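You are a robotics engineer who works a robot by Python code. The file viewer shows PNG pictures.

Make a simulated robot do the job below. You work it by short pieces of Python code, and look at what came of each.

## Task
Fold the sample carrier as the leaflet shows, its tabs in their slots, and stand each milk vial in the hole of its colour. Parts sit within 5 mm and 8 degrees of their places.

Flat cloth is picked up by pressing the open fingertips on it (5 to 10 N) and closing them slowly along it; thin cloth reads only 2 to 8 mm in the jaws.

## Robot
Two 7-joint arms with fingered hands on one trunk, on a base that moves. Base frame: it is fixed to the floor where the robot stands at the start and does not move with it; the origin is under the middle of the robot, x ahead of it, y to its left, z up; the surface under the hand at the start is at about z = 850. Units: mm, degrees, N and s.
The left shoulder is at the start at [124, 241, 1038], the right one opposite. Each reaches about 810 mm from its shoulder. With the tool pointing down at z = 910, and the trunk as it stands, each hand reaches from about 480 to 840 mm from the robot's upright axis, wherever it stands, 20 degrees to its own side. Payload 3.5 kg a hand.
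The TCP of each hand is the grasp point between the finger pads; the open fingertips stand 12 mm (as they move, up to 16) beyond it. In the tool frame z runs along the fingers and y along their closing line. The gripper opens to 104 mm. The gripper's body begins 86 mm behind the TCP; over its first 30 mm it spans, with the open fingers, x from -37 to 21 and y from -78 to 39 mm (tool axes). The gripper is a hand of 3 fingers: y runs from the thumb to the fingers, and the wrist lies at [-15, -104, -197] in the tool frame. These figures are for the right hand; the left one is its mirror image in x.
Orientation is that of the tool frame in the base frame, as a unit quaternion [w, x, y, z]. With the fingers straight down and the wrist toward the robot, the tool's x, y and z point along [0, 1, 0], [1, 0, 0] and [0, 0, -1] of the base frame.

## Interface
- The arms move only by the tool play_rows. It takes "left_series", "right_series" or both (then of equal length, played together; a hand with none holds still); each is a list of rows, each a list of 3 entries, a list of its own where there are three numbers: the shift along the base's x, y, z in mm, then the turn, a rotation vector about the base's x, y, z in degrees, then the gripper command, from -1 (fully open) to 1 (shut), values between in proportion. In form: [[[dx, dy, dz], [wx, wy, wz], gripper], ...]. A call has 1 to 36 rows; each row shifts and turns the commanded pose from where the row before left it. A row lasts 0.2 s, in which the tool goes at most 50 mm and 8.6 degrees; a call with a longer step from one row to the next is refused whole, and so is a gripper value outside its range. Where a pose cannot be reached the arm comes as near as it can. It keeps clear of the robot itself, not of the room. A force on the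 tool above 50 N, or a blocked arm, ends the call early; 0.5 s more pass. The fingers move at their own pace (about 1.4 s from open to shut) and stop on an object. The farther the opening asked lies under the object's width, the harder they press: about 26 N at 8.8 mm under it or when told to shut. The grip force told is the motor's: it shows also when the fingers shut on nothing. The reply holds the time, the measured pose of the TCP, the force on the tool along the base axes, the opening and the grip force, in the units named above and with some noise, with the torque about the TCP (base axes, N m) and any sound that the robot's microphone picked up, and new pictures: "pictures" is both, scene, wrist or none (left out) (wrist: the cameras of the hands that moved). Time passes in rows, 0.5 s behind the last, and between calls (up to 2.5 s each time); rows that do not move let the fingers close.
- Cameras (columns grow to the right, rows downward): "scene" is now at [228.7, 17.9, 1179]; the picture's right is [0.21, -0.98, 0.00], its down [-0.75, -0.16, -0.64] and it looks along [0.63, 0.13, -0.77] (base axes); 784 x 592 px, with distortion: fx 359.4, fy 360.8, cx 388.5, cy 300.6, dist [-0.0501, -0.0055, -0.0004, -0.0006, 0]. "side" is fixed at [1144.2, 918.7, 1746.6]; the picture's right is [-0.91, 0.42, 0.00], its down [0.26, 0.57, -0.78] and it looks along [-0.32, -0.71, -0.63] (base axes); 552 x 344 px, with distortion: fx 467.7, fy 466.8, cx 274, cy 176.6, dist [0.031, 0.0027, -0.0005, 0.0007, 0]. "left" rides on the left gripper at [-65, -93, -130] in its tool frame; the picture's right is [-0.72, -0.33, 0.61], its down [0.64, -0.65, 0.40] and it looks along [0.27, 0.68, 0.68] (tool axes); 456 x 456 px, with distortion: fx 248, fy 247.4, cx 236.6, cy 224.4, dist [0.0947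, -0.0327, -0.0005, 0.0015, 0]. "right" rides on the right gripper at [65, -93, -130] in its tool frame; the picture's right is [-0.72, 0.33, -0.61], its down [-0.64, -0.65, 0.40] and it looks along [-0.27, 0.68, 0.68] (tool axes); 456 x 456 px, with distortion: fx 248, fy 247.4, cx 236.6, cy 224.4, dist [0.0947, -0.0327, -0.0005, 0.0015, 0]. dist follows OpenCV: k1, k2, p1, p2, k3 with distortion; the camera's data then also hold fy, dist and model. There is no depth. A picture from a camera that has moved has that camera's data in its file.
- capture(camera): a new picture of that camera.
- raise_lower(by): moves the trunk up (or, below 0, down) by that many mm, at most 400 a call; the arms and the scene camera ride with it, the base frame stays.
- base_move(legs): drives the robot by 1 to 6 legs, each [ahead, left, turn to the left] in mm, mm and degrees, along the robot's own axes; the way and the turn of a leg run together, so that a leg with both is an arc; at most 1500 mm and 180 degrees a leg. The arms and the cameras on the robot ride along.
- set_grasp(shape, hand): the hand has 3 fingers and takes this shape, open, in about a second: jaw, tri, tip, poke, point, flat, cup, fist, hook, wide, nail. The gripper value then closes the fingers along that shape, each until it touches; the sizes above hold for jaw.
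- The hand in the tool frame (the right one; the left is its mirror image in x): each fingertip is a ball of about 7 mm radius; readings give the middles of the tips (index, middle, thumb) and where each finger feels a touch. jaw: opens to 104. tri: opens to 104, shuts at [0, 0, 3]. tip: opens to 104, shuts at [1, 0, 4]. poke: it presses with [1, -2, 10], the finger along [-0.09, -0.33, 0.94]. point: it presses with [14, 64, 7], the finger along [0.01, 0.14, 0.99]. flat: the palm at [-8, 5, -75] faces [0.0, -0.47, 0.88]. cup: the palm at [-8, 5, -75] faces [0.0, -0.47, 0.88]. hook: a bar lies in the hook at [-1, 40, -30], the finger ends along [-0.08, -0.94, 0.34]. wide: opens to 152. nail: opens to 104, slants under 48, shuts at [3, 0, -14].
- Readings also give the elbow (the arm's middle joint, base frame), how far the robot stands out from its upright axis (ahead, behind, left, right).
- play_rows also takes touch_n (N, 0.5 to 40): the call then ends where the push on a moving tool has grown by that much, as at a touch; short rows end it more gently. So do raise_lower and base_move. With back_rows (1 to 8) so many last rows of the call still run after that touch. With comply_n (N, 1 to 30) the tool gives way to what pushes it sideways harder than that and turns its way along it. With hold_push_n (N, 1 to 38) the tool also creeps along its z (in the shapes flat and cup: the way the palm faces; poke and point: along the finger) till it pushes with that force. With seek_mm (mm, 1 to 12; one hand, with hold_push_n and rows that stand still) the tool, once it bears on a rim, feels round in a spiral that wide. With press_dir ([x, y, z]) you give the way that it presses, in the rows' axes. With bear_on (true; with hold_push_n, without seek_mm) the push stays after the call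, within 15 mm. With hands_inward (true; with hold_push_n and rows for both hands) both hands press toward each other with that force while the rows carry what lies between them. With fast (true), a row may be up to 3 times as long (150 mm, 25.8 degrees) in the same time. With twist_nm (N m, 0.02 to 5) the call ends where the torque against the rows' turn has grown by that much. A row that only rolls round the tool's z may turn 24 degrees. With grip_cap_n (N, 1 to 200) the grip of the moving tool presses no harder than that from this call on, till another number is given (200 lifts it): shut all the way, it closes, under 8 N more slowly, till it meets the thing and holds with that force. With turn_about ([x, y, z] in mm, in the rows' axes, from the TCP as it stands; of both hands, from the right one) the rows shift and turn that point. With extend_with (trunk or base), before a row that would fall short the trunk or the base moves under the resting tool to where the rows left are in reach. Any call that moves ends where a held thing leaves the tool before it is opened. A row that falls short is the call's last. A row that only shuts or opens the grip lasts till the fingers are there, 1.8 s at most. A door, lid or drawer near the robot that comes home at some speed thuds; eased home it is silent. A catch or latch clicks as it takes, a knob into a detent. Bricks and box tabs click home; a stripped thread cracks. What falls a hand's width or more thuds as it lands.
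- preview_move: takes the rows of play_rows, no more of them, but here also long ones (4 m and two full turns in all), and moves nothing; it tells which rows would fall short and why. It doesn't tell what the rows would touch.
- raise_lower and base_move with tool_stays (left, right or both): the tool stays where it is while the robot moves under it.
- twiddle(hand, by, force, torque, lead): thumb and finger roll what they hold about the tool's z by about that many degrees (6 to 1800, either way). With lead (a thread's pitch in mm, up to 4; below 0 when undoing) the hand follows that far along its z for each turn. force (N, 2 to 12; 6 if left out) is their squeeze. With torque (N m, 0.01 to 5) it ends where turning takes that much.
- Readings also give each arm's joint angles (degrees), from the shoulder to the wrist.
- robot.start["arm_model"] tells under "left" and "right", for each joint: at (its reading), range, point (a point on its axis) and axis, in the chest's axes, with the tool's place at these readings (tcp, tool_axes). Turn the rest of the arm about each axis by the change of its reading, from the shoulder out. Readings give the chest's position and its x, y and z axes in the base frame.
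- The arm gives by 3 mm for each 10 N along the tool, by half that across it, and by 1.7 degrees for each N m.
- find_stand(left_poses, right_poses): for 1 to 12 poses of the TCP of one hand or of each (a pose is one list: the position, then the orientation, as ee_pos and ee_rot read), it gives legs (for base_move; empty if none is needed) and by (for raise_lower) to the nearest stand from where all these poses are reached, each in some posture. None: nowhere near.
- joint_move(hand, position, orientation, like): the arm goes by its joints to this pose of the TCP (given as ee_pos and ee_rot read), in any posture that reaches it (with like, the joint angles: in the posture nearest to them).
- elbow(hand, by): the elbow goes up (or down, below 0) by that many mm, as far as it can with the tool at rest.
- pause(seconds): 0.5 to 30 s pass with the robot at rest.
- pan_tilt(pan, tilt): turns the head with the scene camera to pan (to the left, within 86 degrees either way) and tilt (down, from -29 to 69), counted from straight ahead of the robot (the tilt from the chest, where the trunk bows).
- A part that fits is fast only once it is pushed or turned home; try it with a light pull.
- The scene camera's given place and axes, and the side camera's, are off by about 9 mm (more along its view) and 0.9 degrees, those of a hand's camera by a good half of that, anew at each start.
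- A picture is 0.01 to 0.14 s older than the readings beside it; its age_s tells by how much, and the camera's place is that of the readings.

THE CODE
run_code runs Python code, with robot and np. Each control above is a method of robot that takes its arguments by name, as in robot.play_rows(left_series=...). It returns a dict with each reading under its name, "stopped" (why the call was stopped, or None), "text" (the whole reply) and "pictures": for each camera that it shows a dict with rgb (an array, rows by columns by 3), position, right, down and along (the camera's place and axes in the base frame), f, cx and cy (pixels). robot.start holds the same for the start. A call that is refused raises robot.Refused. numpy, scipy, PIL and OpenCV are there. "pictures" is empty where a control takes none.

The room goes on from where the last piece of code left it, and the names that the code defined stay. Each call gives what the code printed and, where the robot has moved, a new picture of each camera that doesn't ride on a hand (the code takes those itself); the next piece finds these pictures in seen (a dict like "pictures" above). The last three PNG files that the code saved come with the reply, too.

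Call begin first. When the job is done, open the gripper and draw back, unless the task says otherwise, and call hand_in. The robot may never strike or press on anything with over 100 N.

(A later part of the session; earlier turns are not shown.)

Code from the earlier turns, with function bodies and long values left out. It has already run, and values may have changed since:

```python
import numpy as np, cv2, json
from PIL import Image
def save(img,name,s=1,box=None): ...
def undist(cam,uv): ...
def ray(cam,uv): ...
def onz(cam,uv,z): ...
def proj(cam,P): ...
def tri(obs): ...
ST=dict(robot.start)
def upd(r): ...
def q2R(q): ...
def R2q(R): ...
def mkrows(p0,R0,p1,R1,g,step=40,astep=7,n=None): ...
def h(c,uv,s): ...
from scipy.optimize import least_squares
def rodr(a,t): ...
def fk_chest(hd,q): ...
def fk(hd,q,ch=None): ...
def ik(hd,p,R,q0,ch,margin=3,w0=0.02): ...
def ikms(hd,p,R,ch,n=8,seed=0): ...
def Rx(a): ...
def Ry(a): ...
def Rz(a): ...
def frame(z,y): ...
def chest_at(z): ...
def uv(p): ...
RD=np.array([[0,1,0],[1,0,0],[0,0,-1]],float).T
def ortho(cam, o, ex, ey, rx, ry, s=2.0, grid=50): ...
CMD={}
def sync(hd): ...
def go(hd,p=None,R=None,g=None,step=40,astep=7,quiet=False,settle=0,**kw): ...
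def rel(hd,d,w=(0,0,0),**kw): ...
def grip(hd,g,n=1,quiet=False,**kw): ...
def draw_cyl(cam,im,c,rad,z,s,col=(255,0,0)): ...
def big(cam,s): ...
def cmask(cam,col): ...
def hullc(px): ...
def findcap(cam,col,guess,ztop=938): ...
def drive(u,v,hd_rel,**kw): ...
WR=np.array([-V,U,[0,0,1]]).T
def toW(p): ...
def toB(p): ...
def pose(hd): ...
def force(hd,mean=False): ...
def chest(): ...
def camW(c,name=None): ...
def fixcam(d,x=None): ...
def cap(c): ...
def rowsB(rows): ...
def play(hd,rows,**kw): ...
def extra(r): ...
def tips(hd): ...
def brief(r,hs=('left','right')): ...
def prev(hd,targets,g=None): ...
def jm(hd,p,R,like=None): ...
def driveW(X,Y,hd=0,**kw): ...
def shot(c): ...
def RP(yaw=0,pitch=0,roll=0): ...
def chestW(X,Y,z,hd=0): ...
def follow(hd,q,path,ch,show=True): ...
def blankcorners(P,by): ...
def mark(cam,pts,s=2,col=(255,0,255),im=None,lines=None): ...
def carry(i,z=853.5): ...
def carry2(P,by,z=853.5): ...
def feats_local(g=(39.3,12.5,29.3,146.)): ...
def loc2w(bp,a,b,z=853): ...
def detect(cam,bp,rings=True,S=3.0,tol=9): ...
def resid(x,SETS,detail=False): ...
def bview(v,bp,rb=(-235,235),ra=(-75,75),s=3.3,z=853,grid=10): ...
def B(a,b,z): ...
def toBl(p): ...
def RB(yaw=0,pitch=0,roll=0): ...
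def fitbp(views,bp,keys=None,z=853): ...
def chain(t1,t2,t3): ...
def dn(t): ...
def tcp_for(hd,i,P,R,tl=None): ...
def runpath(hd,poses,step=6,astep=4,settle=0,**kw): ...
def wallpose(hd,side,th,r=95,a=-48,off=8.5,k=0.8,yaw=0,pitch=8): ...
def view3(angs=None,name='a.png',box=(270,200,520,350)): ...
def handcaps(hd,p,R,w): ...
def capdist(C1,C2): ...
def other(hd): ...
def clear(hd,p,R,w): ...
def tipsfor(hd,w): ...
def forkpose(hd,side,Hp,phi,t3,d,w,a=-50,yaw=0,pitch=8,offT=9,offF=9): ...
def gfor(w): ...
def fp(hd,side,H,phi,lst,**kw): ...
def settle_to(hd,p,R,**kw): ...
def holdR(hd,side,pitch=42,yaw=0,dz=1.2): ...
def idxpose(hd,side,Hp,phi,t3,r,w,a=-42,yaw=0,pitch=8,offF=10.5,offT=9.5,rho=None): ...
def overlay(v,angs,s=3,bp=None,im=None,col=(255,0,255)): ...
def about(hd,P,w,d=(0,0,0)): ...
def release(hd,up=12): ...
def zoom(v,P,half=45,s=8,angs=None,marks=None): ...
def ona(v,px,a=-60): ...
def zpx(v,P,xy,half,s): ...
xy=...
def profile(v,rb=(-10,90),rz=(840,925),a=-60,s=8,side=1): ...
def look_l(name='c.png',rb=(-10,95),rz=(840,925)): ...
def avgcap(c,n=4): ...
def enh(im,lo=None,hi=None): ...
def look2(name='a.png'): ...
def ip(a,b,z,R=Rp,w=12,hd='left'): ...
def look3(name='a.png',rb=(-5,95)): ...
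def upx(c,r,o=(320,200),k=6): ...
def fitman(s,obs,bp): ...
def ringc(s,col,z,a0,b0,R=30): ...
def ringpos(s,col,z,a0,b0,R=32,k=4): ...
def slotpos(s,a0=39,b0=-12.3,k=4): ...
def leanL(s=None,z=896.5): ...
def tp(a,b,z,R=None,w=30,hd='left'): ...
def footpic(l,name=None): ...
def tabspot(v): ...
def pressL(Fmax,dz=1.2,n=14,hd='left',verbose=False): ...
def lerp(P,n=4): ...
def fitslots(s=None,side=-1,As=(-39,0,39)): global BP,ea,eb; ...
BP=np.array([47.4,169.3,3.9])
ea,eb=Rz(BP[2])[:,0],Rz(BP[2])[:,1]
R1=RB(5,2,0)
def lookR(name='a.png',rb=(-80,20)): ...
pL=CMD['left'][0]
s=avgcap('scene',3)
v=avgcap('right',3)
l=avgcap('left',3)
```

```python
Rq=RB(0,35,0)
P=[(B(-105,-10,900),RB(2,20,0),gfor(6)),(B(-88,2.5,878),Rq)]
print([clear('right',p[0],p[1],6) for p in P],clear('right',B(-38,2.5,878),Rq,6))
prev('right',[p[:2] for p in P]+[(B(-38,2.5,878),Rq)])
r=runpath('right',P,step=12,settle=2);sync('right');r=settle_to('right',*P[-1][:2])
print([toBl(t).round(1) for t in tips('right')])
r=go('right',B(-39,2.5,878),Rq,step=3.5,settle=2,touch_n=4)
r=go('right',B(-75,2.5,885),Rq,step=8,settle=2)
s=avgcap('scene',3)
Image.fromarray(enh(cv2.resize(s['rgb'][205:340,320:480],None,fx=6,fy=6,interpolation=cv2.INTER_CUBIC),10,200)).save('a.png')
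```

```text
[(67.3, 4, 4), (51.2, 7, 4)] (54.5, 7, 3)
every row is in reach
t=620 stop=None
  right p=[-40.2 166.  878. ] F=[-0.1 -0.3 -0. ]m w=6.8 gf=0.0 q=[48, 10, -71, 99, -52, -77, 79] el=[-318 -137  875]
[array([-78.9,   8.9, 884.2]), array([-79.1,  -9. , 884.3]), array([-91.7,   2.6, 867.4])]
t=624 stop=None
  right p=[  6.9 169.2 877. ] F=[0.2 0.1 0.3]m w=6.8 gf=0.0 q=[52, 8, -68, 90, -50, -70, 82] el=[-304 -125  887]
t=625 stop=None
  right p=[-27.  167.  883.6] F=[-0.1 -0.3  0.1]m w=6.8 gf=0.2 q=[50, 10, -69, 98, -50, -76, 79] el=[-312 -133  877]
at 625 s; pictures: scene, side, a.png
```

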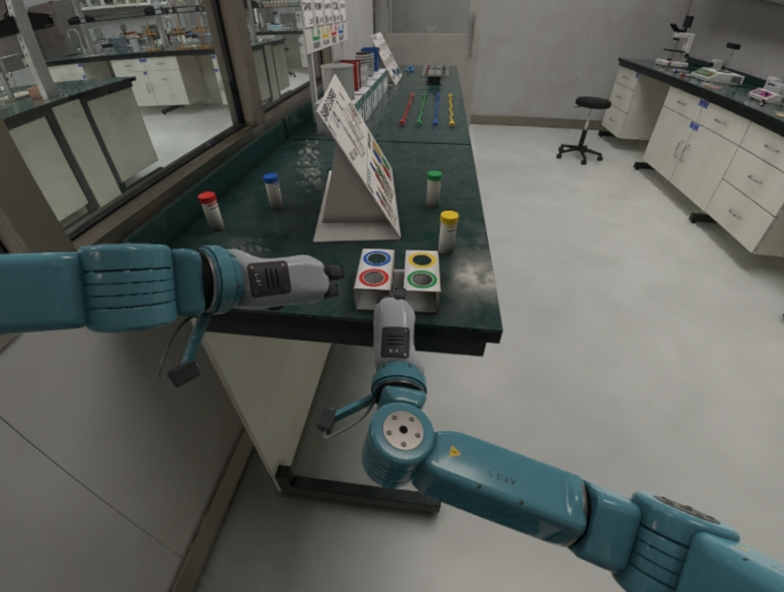

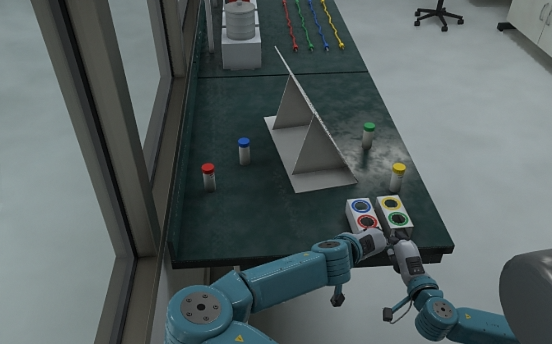

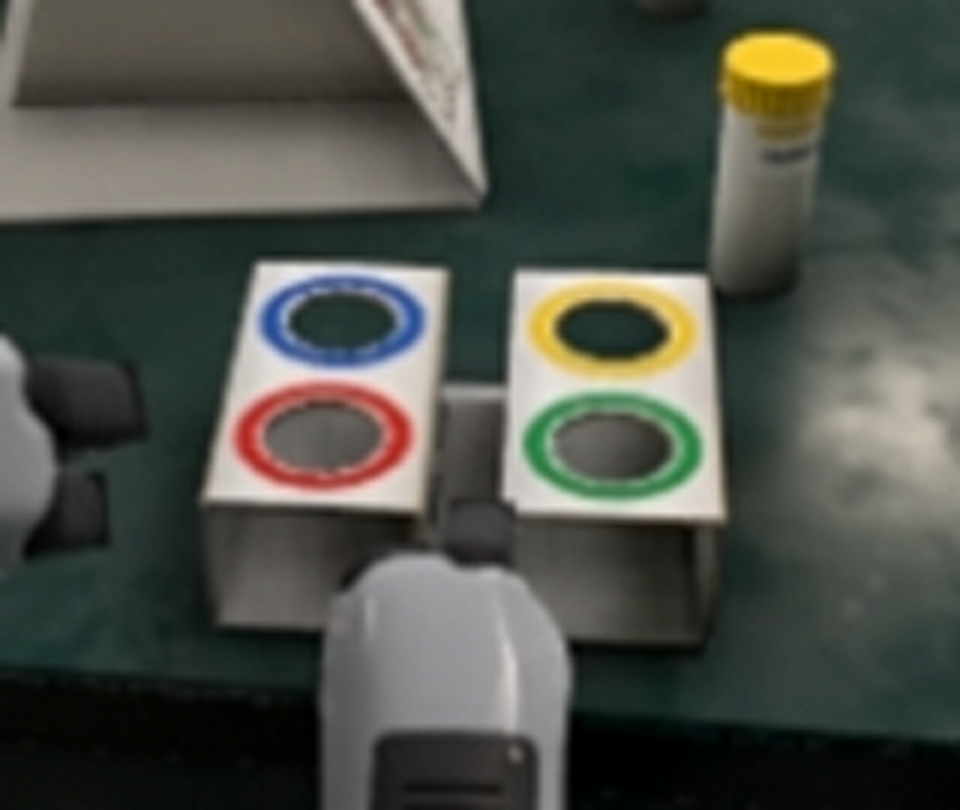

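```python
print({k:v for k,v in ST.items() if 'base' in k or 'trunk' in k or 'chest' in k})
print(RD)
pr=[(np.array([-50,120,980.]),RP(0,55,0)),(np.array([-20,20,1040.]),RD)]
prev('right',pr)
pl=[(np.array([-60,290,1000.]),RP(0,55,45)),(np.array([-20,330,1040.]),RD)]
prev('left',pl)
ch=chest()
follow('left',np.array(ST['left_joint angles'],float),lerp([CMD['left']]+pl,3),ch)
follow('right',np.array(ST['right_joint angles'],float),lerp([CMD['right']]+pr,3),ch)
```

```text
{'trunk travel left (down, up)': [-210.0, 544.0], 'chest position': [693.8, 846.0, 1114.1], 'chest axes': [[-0.229, -0.9503, -0.2109], [0.9722, -0.2342, 0.0], [-0.0494, -0.2051, 0.9775]]}
[[ 0.  1.  0.]
 [ 1.  0.  0.]
 [ 0.  0. -1.]]
every row is in reach
every row is in reach
    [114, 53, -106, 121, 36, -29, 18] e 0 0 el [-394.  589. 1144.]
    [114, 53, -103, 120, 39, -32, 26] e 0 0 el [-397.  591. 1144.]
    [113, 54, -101, 119, 43, -35, 33] e 0 0 el [-399.  593. 1144.]
    [118, 48, -99, 113, 56, -48, 41] e 0 0 el [-380.  575. 1166.]
    [121, 42, -98, 102, 68, -59, 46] e 0 0 el [-360.  551. 1185.]
    [122, 35, -96, 87, 79, -71, 48] e 0 0 el [-338.  521. 1199.]
    [52, 10, -65, 107, -39, -83, 67] e 0 0 el [-302. -136.  886.]
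    [55, 9, -59, 114, -29, -92, 59] e 0 0 el [-289. -131.  898.]
    [59, 7, -53, 117, -20, -101, 51] e 0 0 el [-274. -119.  916.]
    [64, 7, -41, 116, -6, -109, 44] e 0 0 el [-256. -119.  939.]
    [80, 18, -46, 109, 24, -112, 55] e 0 0 el [-220. -175. 1017.]
    [89, 23, -46, 98, 42, -112, 53] e 0 0 el [-212. -197. 1065.]
at 625 s; pictures: scene, side
```

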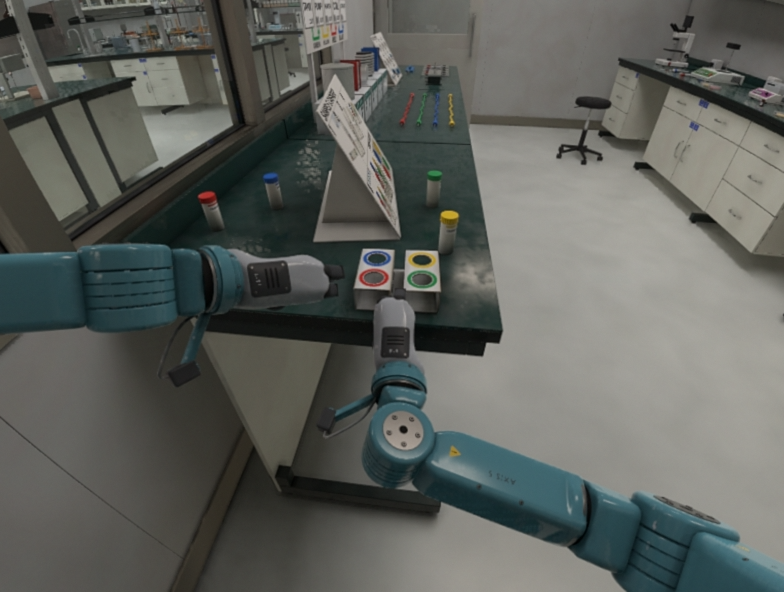

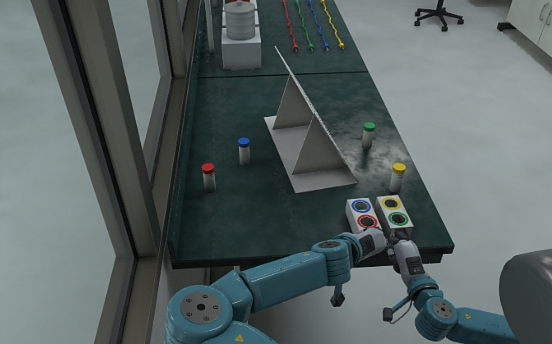

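```python
r=runpath('right',[(np.array([-60,120,950.]),RP(0,50,0)),(np.array([-40,0,980.]),RD,gfor(70))],step=25);brief(r,('right',))
r=runpath('left',[(np.array([-50,280,980.]),RP(0,55,45)),(np.array([-30,310,980.]),RD,gfor(70))],step=25);brief(r,('left',))
r=upd(robot.raise_lower(by=90));sync('left');sync('right');brief(r)
print(chest(),ST['stands out'],ST['trunk travel left (down, up)'])
print(r['text'][:1500])
```

```text
t=629 stop=None
  right p=[-40.2   1.6 979.8] F=[-0.2 -0.5 -1.2] w=69.5 gf=0.1 q=[72, 22, -35, 109, 30, -115, 47] el=[-238 -200  989]
t=634 stop=None
  left p=[-28.8 308.8 978.8] F=[-0.1 -0.1  0.5] w=69.2 gf=0.0 q=[114, 35, -95, 94, 70, -69, 56] el=[-331  522 1166]
t=636 stop=None
  left p=[ -29.1  309.2 1067. ] F=[-0.1  0.4  0.8] w=69.2 gf=0.2 q=[86, 27, -60, 85, 52, -86, 40] el=[-334  486 1159]
  right p=[ -40.     1.5 1068.4] F=[-0.  -0.2  0.5] w=69.5 gf=0.2 q=[65, 15, -29, 101, 20, -113, 37] el=[-268 -168 1067]
(array([-585.2,   98.5, 1206.2]), array([[ 1. , -0.1,  0.1],
       [ 0.1,  1. ,  0. ],
       [-0.1,  0. ,  1. ]])) [697.0, 240.0, 432.0, 370.0] [-300.0, 454.0]
t: 635.5
left_ee_pos: [701.4, 280.4, 1067.0]
left_ee_rot: [-0.003, 0.983, -0.183, 0.0]
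left_force: [0.4, 0.0, 0.8]
left_wrist_torque: [0.01, 0.04, 0.0]
left_gripper_width: 69.2
left_finger_force: 0.2
left_shape: jaw
left_fingertips: [[-5.1, 42.1, 4.2], [10.8, 41.9, 4.2], [-0.4, -43.1, 3.1]]
left_joint angles: [85.7, 27.0, -59.8, 84.8, 51.5, -85.8, 40.3]
left_elbow: [975.4, 503.0, 1158.7]
right_ee_pos: [417.6, 399.8, 1068.4]
right_ee_rot: [0.001, 0.984, -0.178, 0.001]
right_force: [-0.2, 0.1, 0.5]
right_wrist_torque: [-0.01, 0.02, -0.05]
right_gripper_width: 69.5
right_finger_force: 0.2
right_shape: jaw
right_fingertips: [[5.9, 41.9, 3.4], [-10.6, 42.1, 3.8], [0.1, -42.8, 2.3]]
right_joint angles: [64.7, 14.6, -28.7, 100.8, 20.1, -113.2, 37.0]
right_elbow: [339.8, 673.6, 1067.4]
trunk travel left (down, up): [-300.0, 454.0]
robot x, y, heading: [713.5, 921.3, -103.6]
stands out: [697.0, 240.0, 432.0, 370.0]
chest position: [701.8, 875.1, 1206.2]
chest axes: [[-0.2323, -0.9642, -0.1279], [0.9722, -0.2342, 0.0], [-0.0299, -0.1243, 0.9918]]
head pan, tilt: [0.1, 40.1]
at 636 s; pictures: scene, side
```

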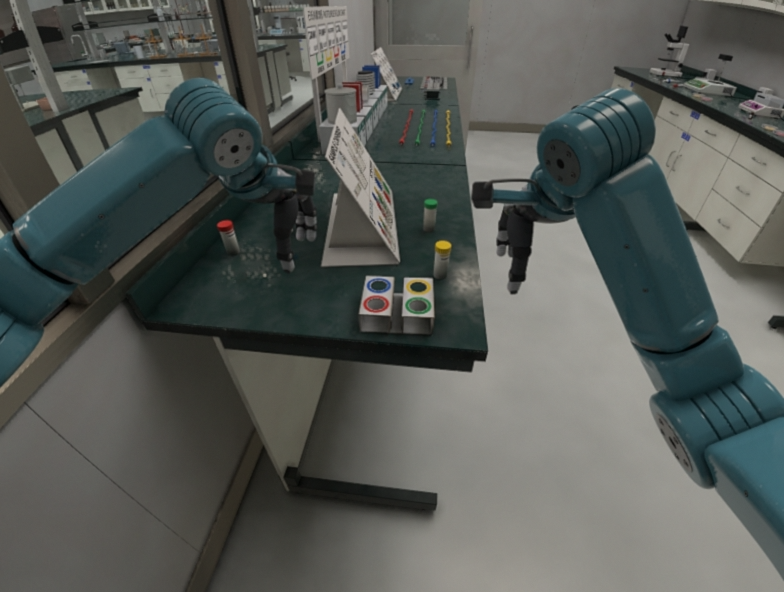

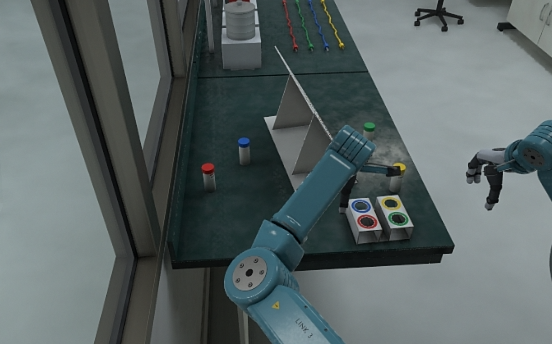

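```python
print(robot.start['stands out'])
s=avgcap('scene',3);sd=cap('side')
print('foot bar end',onz(s,(436,508),0).round(),'panel foot',onz(s,(288,490),0).round())
def fitrings(s,z=897.3,guess=None):
    global BP,ea,eb
    if guess is not None: BP=np.array(guess,float);ea,eb=Rz(BP[2])[:,0],Rz(BP[2])[:,1]
    nom={'blue':(28.8,41.2),'red':(-28.8,41.2),'yellow':(28.8,-41.2),'green':(-28.8,-41.2)}
    for it in range(2):
        P={c:B(*ringpos(s,c,z,*ab)[:2],z) for c,ab in nom.items()}
        q=least_squares(lambda x:np.concatenate([loc2w(x,*nom[c],z)[:2]-P[c][:2] for c in nom]),BP)
        BP=q.x;ea,eb=Rz(BP[2])[:,0],Rz(BP[2])[:,1]
    print('BP',BP.round(1),'res',q.fun.round(1));return P
NOM={'blue':(28.8,41.2),'red':(-28.8,41.2),'yellow':(28.8,-41.2),'green':(-28.8,-41.2)}
RINGS=fitrings(s,guess=(80,171,3))
def capc(cam,col,guess,z=932):
    m=cmask(cam,col);n,lab,st,cen=cv2.connectedComponentsWithStats(m);g=proj(cam,[guess[0],guess[1],z])[0]
    k=min([i for i in range(1,n) if st[i,4]>12],key=lambda i:np.linalg.norm(cen[i]-g));return onz(cam,cen[k],z)[:2]
VI={'yellow':(228,79),'green':(435,125),'red':(270,620),'blue':(395,515)}
for c in VI:
    try: print(c,capc(s,c,VI[c]).round(),capc(sd,c,VI[c]).round())
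    except Exception as e: print(c,e)
c0,A0=chest()
def baseW():
    x,y,hd=ST['robot x, y, heading'];p=toW([x,y,0]);d=WR.T@np.array([np.cos(np.radians(hd)),np.sin(np.radians(hd)),0]);return p[0],p[1],np.degrees(np.arctan2(d[1],d[0]))
print(baseW())
def chestat(X,Y,hd):
    x0,y0,h0=baseW();c0,A0=chest();Q=Rz(hd-h0);return np.array([X,Y,0])+Q@(c0-[x0,y0,0]),Q@A0
qn={'left':np.array([86,27,-60,85,52,-86,40.]),'right':np.array([86,27,-60,85,52,-86,40.])}
def reach(hd,stand,pts,R=RD):
    ch=chestat(*stand)
    for p in pts:
        q,e,an=ik(hd,np.array(p,float),R,qn[hd],ch);print('  ',hd,stand,p,q.round().astype(int).tolist(),'e %.0f %.0f'%(e,an),fk(hd,q,ch)[2][3].round())
reach('right',(-520,150,0),[(228,79,932),(228,79,1010),(108,131,1010),(108,131,935)])
reach('right',(-340,150,0),[(435,125,932),(435,125,1010),(51,128,1010),(51,128,935)])
reach('left',(-360,250,10),[(395,515,932),(395,515,1010),(270,620,932),(270,620,1010),(105,214,1010),(48,211,935)])
```

```text
[588.0, 240.0, 525.0, 468.0]
foot bar end [15. 11.  0.] panel foot [  6. 548.   0.]
BP [ 83.9 169.8   3.8] res [-0.3  0.1  0.4  0.1 -0.2 -0.   0.1 -0.2]
yellow [220.  85.] [239.  67.]
green [433. 121.] [453. 112.]
red [253. 615.] [273. 616.]
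blue [ 60. 223.] [398. 512.]
(np.float64(-632.5686876205269), np.float64(93.01850034351965), np.float64(7.190725274414723))
   right (-520, 150, 0) (228, 79, 932) [86, -10, -55, 11, 36, -49, 26] e 9 3 [-162.  -13. 1162.]
   right (-520, 150, 0) (228, 79, 1010) [95, -10, -68, 12, 53, -56, 25] e 6 2 [-160.  -13. 1203.]
   right (-520, 150, 0) (108, 131, 1010) [84, 8, -67, 73, 39, -85, 57] e 0 0 [-156. -105. 1144.]
   right (-520, 150, 0) (108, 131, 935) [77, 8, -70, 71, 33, -78, 59] e 0 0 [-166. -105. 1105.]
   right (-340, 150, 0) (435, 125, 932) [85, -13, -56, 11, 32, -43, 33] e 30 9 [  12.    3. 1158.]
   right (-340, 150, 0) (435, 125, 1010) [95, -13, -78, 11, 57, -48, 32] e 25 8 [  15.    4. 1197.]
   right (-340, 150, 0) (51, 128, 1010) [87, 17, -80, 130, 49, -112, 100] e 0 0 [  20. -152. 1154.]
   right (-340, 150, 0) (51, 128, 935) [68, 18, -80, 128, 28, -112, 91] e 0 0 [ -12. -155. 1062.]
   left (-360, 250, 10) (395, 515, 932) [87, -2, -67, 11, 61, -39, 6] e 25 8 [ -36.  512. 1159.]
   left (-360, 250, 10) (395, 515, 1010) [94, -2, -66, 11, 62, -47, 5] e 20 7 [ -33.  513. 1198.]
   left (-360, 250, 10) (270, 620, 932) [74, 32, -60, 63, 55, -60, 17] e 0 0 [-110.  679. 1112.]
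   left (-360, 250, 10) (270, 620, 1010) [81, 33, -57, 65, 57, -70, 16] e 0 0 [-103.  684. 1145.]
   left (-360, 250, 10) (105, 214, 1010) [81, -5, -74, 96, 37, -103, 76] e 0 0 [ -42.  494. 1126.]
   left (-360, 250, 10) (48, 211, 935) [72, -3, -84, 106, 29, -104, 85] e 0 0 [ -60.  500. 1077.]
at 636 s; pictures: none, as the robot has not moved
```

```python
VI={'yellow':(225,80),'green':(440,119),'red':(262,616),'blue':(396,513)}
def RY(y): return Rz(y)@RD
reach('right',(-470,90,12),[(225,80,932),(225,80,1010),(115,131,1010),(115,131,935),(58,127,1010),(58,127,935)],RY(20))
reach('right',(-290,20,30),[(440,119,932),(440,119,1010),(200,-20,1060)],RY(30))
reach('left',(-285,130,-5),[(396,513,932),(396,513,1010),(200,480,1060)],RY(10))
reach('left',(-400,110,0),[(262,616,932),(262,616,1010),(150,480,1060)],RY(20))
reach('left',(-500,60,0),[(110,213,1010),(110,213,935),(52,209,1010),(52,209,935)],RY(-20))
```

```text
right (-470, 90, 12) (225, 80, 932) [76, 23, -64, 66, 46, -65, 33] e 0 0 [ -68. -165. 1109.]
   right (-470, 90, 12) (225, 80, 1010) [83, 23, -62, 69, 50, -73, 32] e 0 0 [ -58. -165. 1145.]
   right (-470, 90, 12) (115, 131, 1010) [79, 24, -64, 96, 44, -87, 53] e 0 0 [ -64. -172. 1125.]
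   right (-470, 90, 12) (115, 131, 935) [71, 25, -68, 94, 37, -79, 54] e 0 0 [ -77. -177. 1088.]
   right (-470, 90, 12) (58, 127, 1010) [77, 27, -65, 110, 43, -94, 61] e 0 0 [ -69. -185. 1116.]
   right (-470, 90, 12) (58, 127, 935) [68, 28, -69, 108, 34, -87, 62] e 0 0 [ -85. -193. 1077.]
   right (-290, 20, 30) (440, 119, 932) [74, 34, -61, 66, 49, -63, 29] e 0 0 [ 178. -161. 1113.]
   right (-290, 20, 30) (440, 119, 1010) [81, 35, -59, 68, 52, -72, 28] e 0 0 [ 186. -159. 1146.]
   right (-290, 20, 30) (200, -20, 1060) [80, 76, -57, 141, 68, -86, 62] e 2 1 [ 116. -355. 1190.]
   left (-285, 130, -5) (396, 513, 932) [70, 50, -57, 67, 52, -61, 31] e 0 0 [  16.  563. 1122.]
   left (-285, 130, -5) (396, 513, 1010) [78, 51, -55, 70, 54, -71, 28] e 0 0 [  22.  566. 1151.]
   left (-285, 130, -5) (200, 480, 1060) [80, 84, -60, 125, 65, -80, 56] e 0 0 [-114.  655. 1201.]
   left (-400, 110, 0) (262, 616, 932) [75, 46, -56, 48, 55, -57, 20] e 0 0 [-118.  551. 1131.]
   left (-400, 110, 0) (262, 616, 1010) [82, 47, -55, 51, 55, -66, 19] e 0 0 [-115.  557. 1163.]
   left (-400, 110, 0) (150, 480, 1060) [78, 62, -54, 105, 54, -89, 54] e 0 0 [-173.  605. 1164.]
   left (-500, 60, 0) (110, 213, 1010) [78, 34, -60, 90, 55, -75, 29] e 0 0 [-179.  447. 1129.]
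   left (-500, 60, 0) (110, 213, 935) [71, 34, -64, 88, 50, -67, 29] e 0 0 [-190.  448. 1098.]
   left (-500, 60, 0) (52, 209, 1010) [75, 40, -60, 106, 54, -80, 38] e 0 0 [-198.  475. 1123.]
   left (-500, 60, 0) (52, 209, 935) [68, 40, -64, 105, 47, -71, 39] e 0 0 [-213.  476. 1093.]
at 636 s; pictures: none, as the robot has not moved
```

```python
def carry(hd,fwd=480,lat=170,z=1050,yaw=0):
    x,y,h0=baseW();sg=1 if hd=='left' else -1
    return np.array([x,y,0])+Rz(h0)@[fwd,sg*lat,z],RY(h0-sg*yaw)
p,R=carry('left',480,150,1050,15)
follow('left',np.array(ST['left_joint angles'],float),lerp([CMD['left'],(p,R)],2),chest())
r=go('left',p,R,step=30)
r=driveW(-470,90,12);print(baseW(),r['stopped']);sync('left');sync('right');brief(r)
r=go('right',np.array([190,65,1010.]),RY(20),g=gfor(72),step=30,settle=3)
v=cap('right');s=cap('scene')
xy,ar=findcap(v,'yellow',VI['yellow']);print(xy,ar,capc(s,'yellow',VI['yellow']))
Image.fromarray(big(v,2)).save('a.png')
```

```text
[81, 36, -58, 106, 54, -90, 47] e 0 0 el [-366.  528. 1145.]
    [77, 44, -57, 124, 56, -93, 53] e 0 0 el [-397.  558. 1137.]
t=637 stop=None
  left p=[-177.   303.5 1052. ] F=[-0.4  0.1 -0.6] w=69.2 gf=0.0 q=[77, 44, -56, 125, 56, -93, 53] el=[-399  559 1135]
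Traceback (most recent call last):
  File "code145", line 7, in <module>
    r=driveW(-470,90,12);print(baseW(),r['stopped']);sync('left');sync('right');brief(r)
  File "code22", line 60, in driveW
    r=drive(Y+247,482-X,-90+hd,**kw);return r
  File "code20", line 5, in drive
    T=u*U+v*V; dth=(HU+hd_rel-th+180)%360-180
          ~^~
OverflowError: Python integer 952 out of bounds for uint8
at 637 s; pictures: scene, side
```

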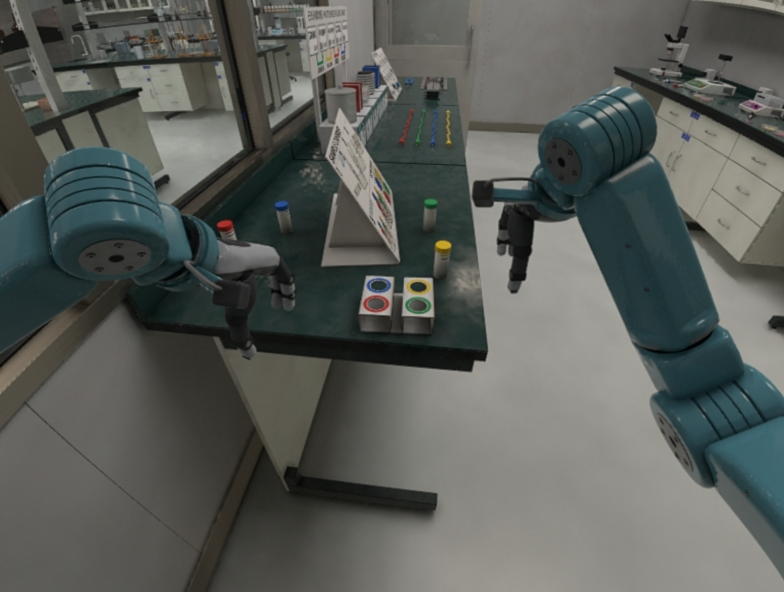

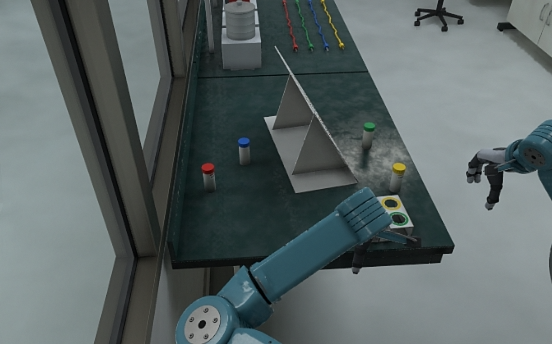

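```python
def driveW(X,Y,hd=0,turnfirst=False,**kw):
    x,y,h0=baseW();dth=(hd-h0+180)%360-180
    d=Rz(-(hd if turnfirst else h0))@[X-x,Y-y,0]
    legs=[[float(d[0]),float(d[1]),0.0]]
    if abs(dth)>0.7: legs=([[0.,0.,float(dth)]]+legs) if turnfirst else (legs+[[0.,0.,float(dth)]])
    r=upd(robot.base_move(legs=legs,**kw));sync('left');sync('right')
    print('base',np.round(baseW(),1),r['stopped']);return r
r=driveW(-470,90,12);brief(r)
assert not r['stopped']
r=go('right',np.array([190,65,1010.]),RY(20),g=gfor(72),step=30,settle=3)
v=cap('right');s=cap('scene')
xy,ar=findcap(v,'yellow',VI['yellow']);print(xy,ar,capc(s,'yellow',VI['yellow']))
Image.fromarray(big(v,2)).save('a.png')
```

```text
base [-466.5   88.4   12. ] None
t=639 stop=None
  left p=[ -31.3  337.7 1050.5] F=[-0.2 -0.7 -0.5] w=69.2 gf=0.1 q=[77, 44, -56, 125, 56, -93, 53] el=[-274  574 1134]
  right p=[ 128.    48.2 1069.8] F=[-0.3  0.5  0.2] w=69.5 gf=0.1 q=[65, 15, -29, 101, 20, -113, 37] el=[ -84 -136 1066]
t=640 stop=None
  right p=[ 189.6   63.9 1010. ] F=[ 0.8  0.1 -0.4]m w=71.1 gf=0.0 q=[64, 15, -29, 83, 26, -92, 20] el=[ -86 -137 1061]
[222.9  84.9] 0.9781639640335299 [220.9  85.1]
at 640 s; pictures: scene, side, a.png
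```

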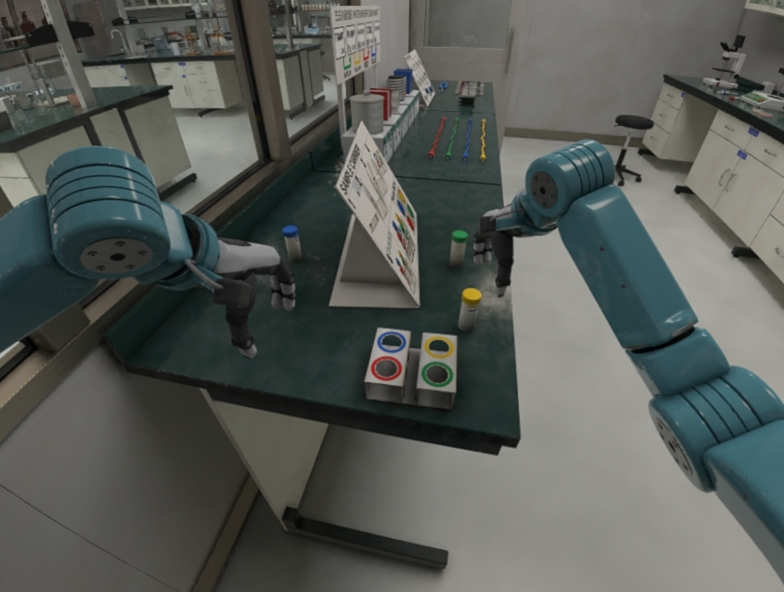

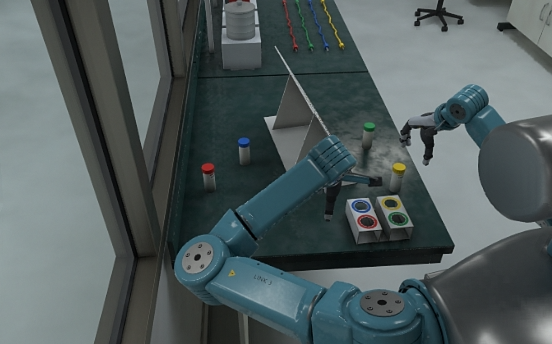

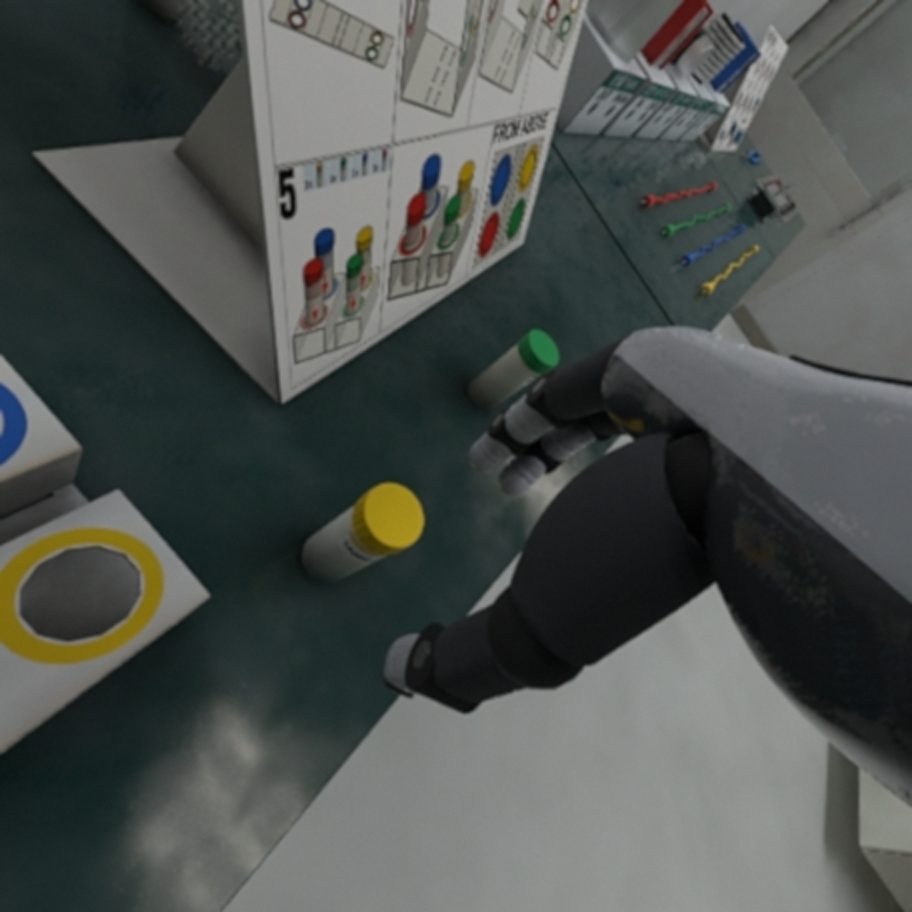

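```python
def voff(hd): return np.array([2.0 if hd=='left' else -2.0,-2.0,0])
def over(hd,xy,z,R): 
    p=np.array([xy[0],xy[1],0.])-R@voff(hd);p[2]=z;return p
def approach(hd,col,xy,R):
    for z in (975,955):
        r=go(hd,over(hd,xy,z,R),R,step=15,settle=3,quiet=True,touch_n=3) if z<960 else go(hd,over(hd,xy,z,R),R,step=20,settle=3,quiet=True)
        if r['stopped']: brief(r,(hd,));return None
        v=cap(hd);xy2,ar=findcap(v,col,xy);print(z,pose(hd)[0].round(1),xy2.round(1),round(ar,2))
        if np.linalg.norm(xy2-xy)>8 or not 0.75<ar<1.25: Image.fromarray(big(v,2)).save('a.png');print('CHECK');return None
        xy=xy2
    sync(hd);r=go(hd,over(hd,xy,932,R),R,step=6,settle=3,quiet=True,touch_n=3)
    brief(r,(hd,))
    v=cap(hd);xy2,ar=findcap(v,col,xy);p,Rm=pose(hd)
    print('cap',xy2.round(1),round(ar,2),'in tool',(Rm.T@(np.r_[xy2,p[2]]-p)).round(1))
    Image.fromarray(big(v,2)).save('a.png')
    return xy2
xy=approach('right','yellow',xy,RY(20))
```

```text
975 [223.4  88.4 976. ] [224.2  86.5] 0.98
955 [224.2  90.7 953.7] [223.3  85.1] 0.95
t=645 stop=None
  right p=[226.   86.2 932.8] F=[-0.   0.2  0.1]m w=71.1 gf=0.1 q=[63, 10, -32, 66, 23, -75, 17] el=[ -90 -113 1053]
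cap [221.8  84.4] 0.93 in tool [-0.2 -4.5 -0. ]
at 645 s; pictures: scene, side, a.png
```

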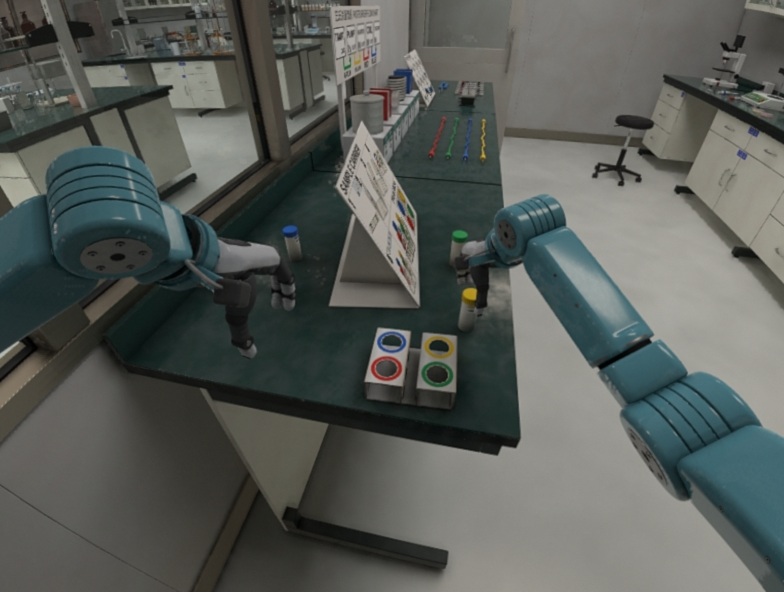

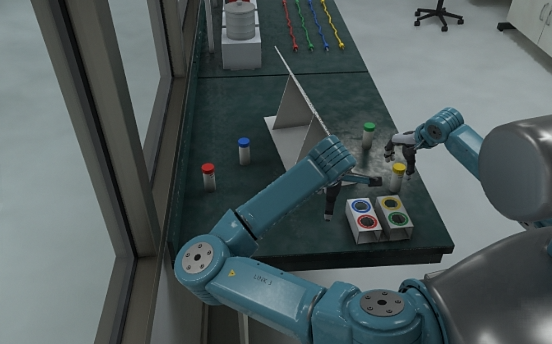

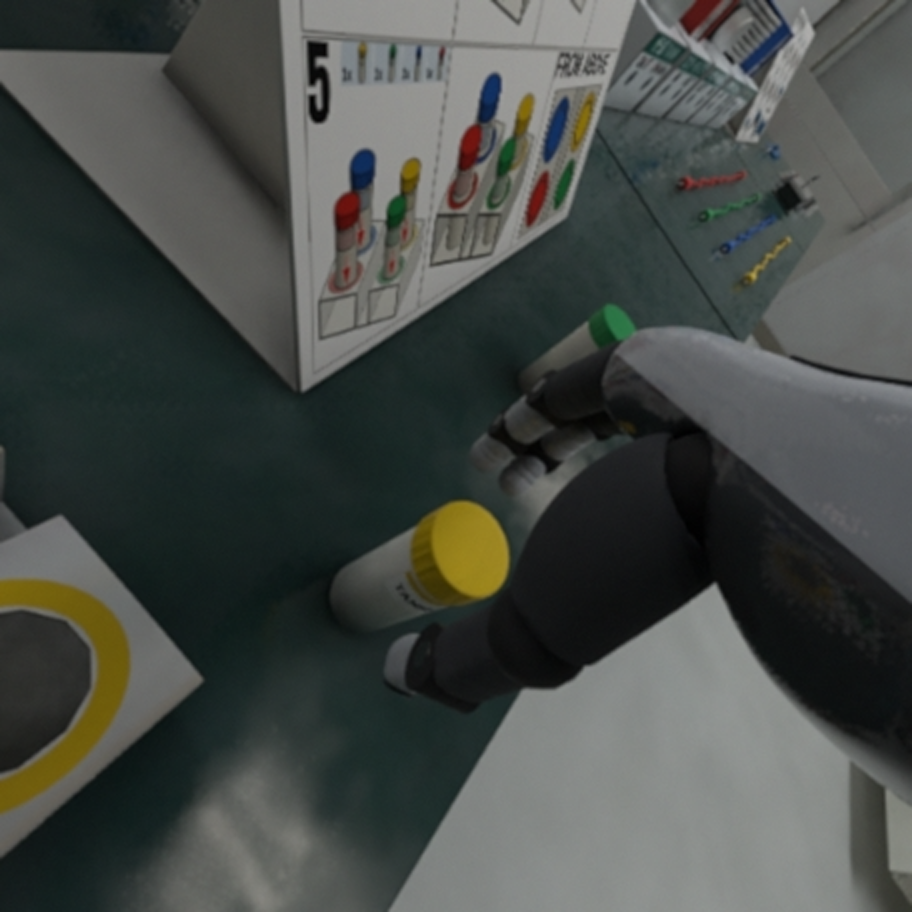

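```python
def closelift(hd,col,xy,R,z=1005):
    r=go(hd,over(hd,xy,931,R),R,step=1.5,settle=2,quiet=True)
    r=grip(hd,gfor(46),n=2,quiet=True)
    r=grip(hd,1,n=6,grip_cap_n=12)
    p,Rm=pose(hd);print('tips z',tips(hd)[:,2].round(1));GZ[hd]=p[2]
    v=cap(hd);a=big(v,1.7)
    if not 22<r[hd+'_gripper_width']<36: Image.fromarray(a).save('a.png');print('BAD GRIP');return False
    r=rel(hd,[0,0,12],step=4,quiet=True)
    r=go(hd,np.r_[CMD[hd][0][:2],z],step=12,settle=3)
    v=cap(hd);Image.fromarray(np.hstack([a,big(v,1.7)])).save('a.png');return True
GZ={}
closelift('right','yellow',(222.3,84.6),RY(20))
s=avgcap('scene',3);RINGS=fitrings(s)
```

```text
t=649 stop=None
  right p=[224.1  85.9 932.5] F=[0.1 0.3 0.1]m w=28.2 gf=11.9 q=[62, 10, -32, 66, 23, -75, 17] el=[ -93 -113 1052]
     touch [[236.8, 96.7, 927.7], [241.0, 81.9, 929.2], [208.5, 81.6, 929.6]]
tips z [928.7 929.6 929.5]
t=652 stop=None
  right p=[ 223.4   85.6 1005.9] F=[-0.3  0.  -0.5]m w=28.1 gf=11.6 q=[69, 10, -30, 68, 25, -84, 17] el=[ -76 -113 1083]
     touch [[236.4, 96.8, 1002.4], [239.7, 82.4, 1002.5], [207.0, 80.8, 1003.1]]
BP [ 83.7 169.7   3.7] res [-0.3  0.1  0.4  0.  -0.3  0.   0.2 -0.1]
at 652 s; pictures: scene, side, a.png
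```

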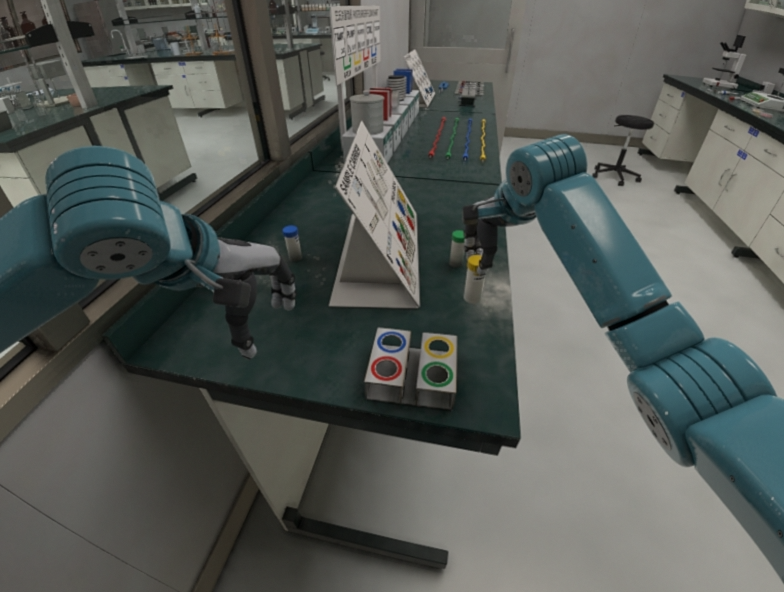

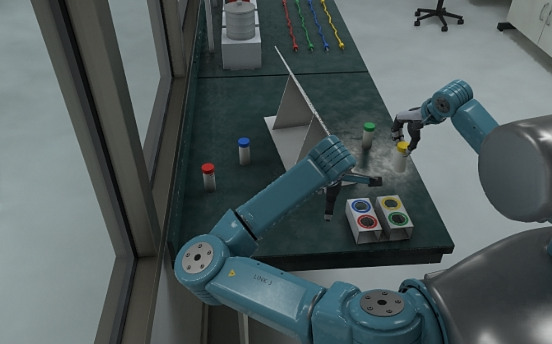

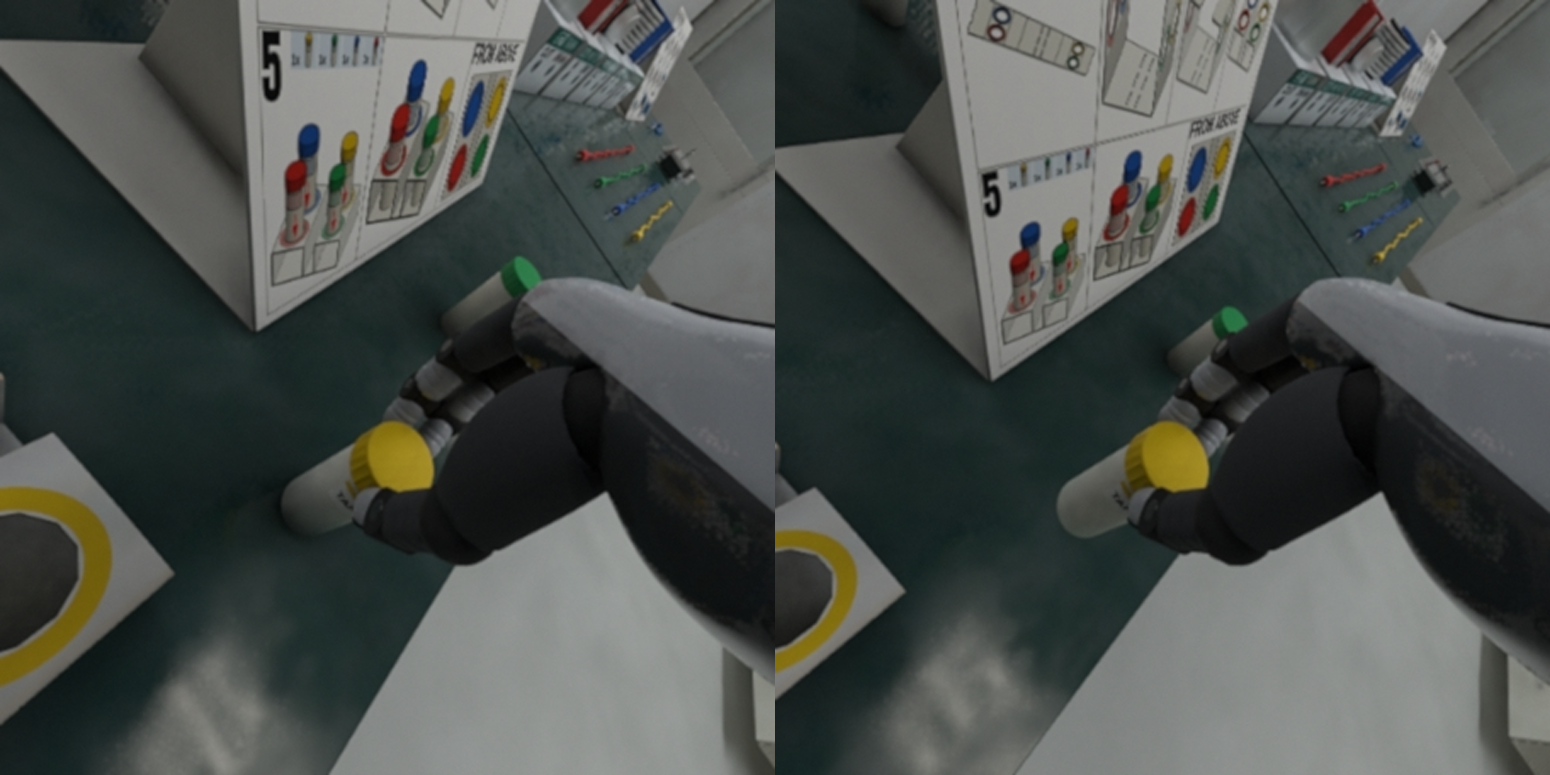

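```python
def footfit(hd,v=None,show='b.png',r0=15.5):
    v=v or avgcap(hd,3);p,Rm=pose(hd);L=GZ[hd]-850
    o=p+Rm@[0,0,L];ex,ey=Rm[:,0],Rm[:,1];k=8;Rr=32
    im=ortho(v,o,ex,ey,(-Rr,Rr),(-Rr,Rr),s=k,grid=0);g=cv2.GaussianBlur(im.astype(np.float32)[...,0],(0,0),2)
    cdir=Rm.T@(v['position']-o);a0=np.arctan2(cdir[1],cdir[0]);c=voff(hd)[:2].copy()
    for it in range(2):
        pts=[]
        for an in a0+np.radians(np.arange(-75,76,5)):
            rr=np.arange(9,24,0.125);X=c[0]+rr*np.cos(an);Y=c[1]+rr*np.sin(an)
            val=cv2.remap(g,((X+Rr)*k).astype(np.float32)[None],((Rr-Y)*k).astype(np.float32)[None],cv2.INTER_LINEAR)[0]
            j=np.argmin(np.gradient(val));pts.append((X[j],Y[j]))
        pts=np.array(pts);q=least_squares(lambda x:np.hypot(*(pts-x).T)-r0,c,loss='cauchy',f_scale=0.5);c=q.x
    fr=least_squares(lambda x:np.hypot(*(pts-x[:2]).T)-x[2],[*c,r0],loss='cauchy',f_scale=0.5).x
    im=enh(im)
    for x,y in pts: cv2.circle(im,(int((x+Rr)*k),int((Rr-y)*k)),1,(255,0,0),-1)
    cv2.circle(im,(int((c[0]+Rr)*k),int((Rr-c[1])*k)),int(r0*k),(0,255,255),1)
    if show: Image.fromarray(im).save(show)
    print('foot in tool',c.round(1),'free fit',fr.round(1));return np.array([c[0],c[1],L])
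FT={}
FT['right']=footfit('right')
def hover(hd,col,R,zb,c=None,**kw):
    c=B(*NOM[col],0) if c is None else c
    p=np.array([c[0],c[1],zb])-R@FT[hd]
    return p
p=hover('right','yellow',RY(20),915);print(p,clear('right',p,RY(20),30))
r=go('right',p,RY(20),step=15,settle=3);sync('right');r=settle_to('right',p,RY(20))
v=avgcap('right',3);s=avgcap('scene',3)
print(ringpos(v,'yellow',897.3,*NOM['yellow']),ringpos(v,'blue',897.3,*NOM['blue']),ringpos(v,'green',897.3,*NOM['green']))
Image.fromarray(big(v,2)).save('a.png')
```

```text
foot in tool [-2.   0.9] free fit [-2.7  1.8 16.5]
[113.6 132.1 997.5] (122.1, 10, 7)
t=654 stop=None
  right p=[114.8 129.7 998.3] F=[-0.3 -0.  -0.7]m w=28.1 gf=11.9 q=[62, 13, -41, 96, 25, -97, 37] el=[ -94 -129 1048]
     touch [[127.1, 141.0, 994.1], [130.7, 125.6, 995.1], [98.5, 124.4, 995.6]]
t=656 stop=None
  right p=[112.7 131.5 998.5] F=[ 0.2 -0.1 -0.6]m w=28.0 gf=12.1 q=[62, 13, -42, 96, 25, -98, 37] el=[ -94 -128 1050]
     touch [[126.4, 141.3, 994.1], [128.9, 128.0, 995.6], [96.8, 126.2, 995.7]]
[ 30.2 -42.1  22.5] [29.6 39.8 22.2] [-28.1 -42.3  22.2]
at 656 s; pictures: scene, side, b.png, a.png
```

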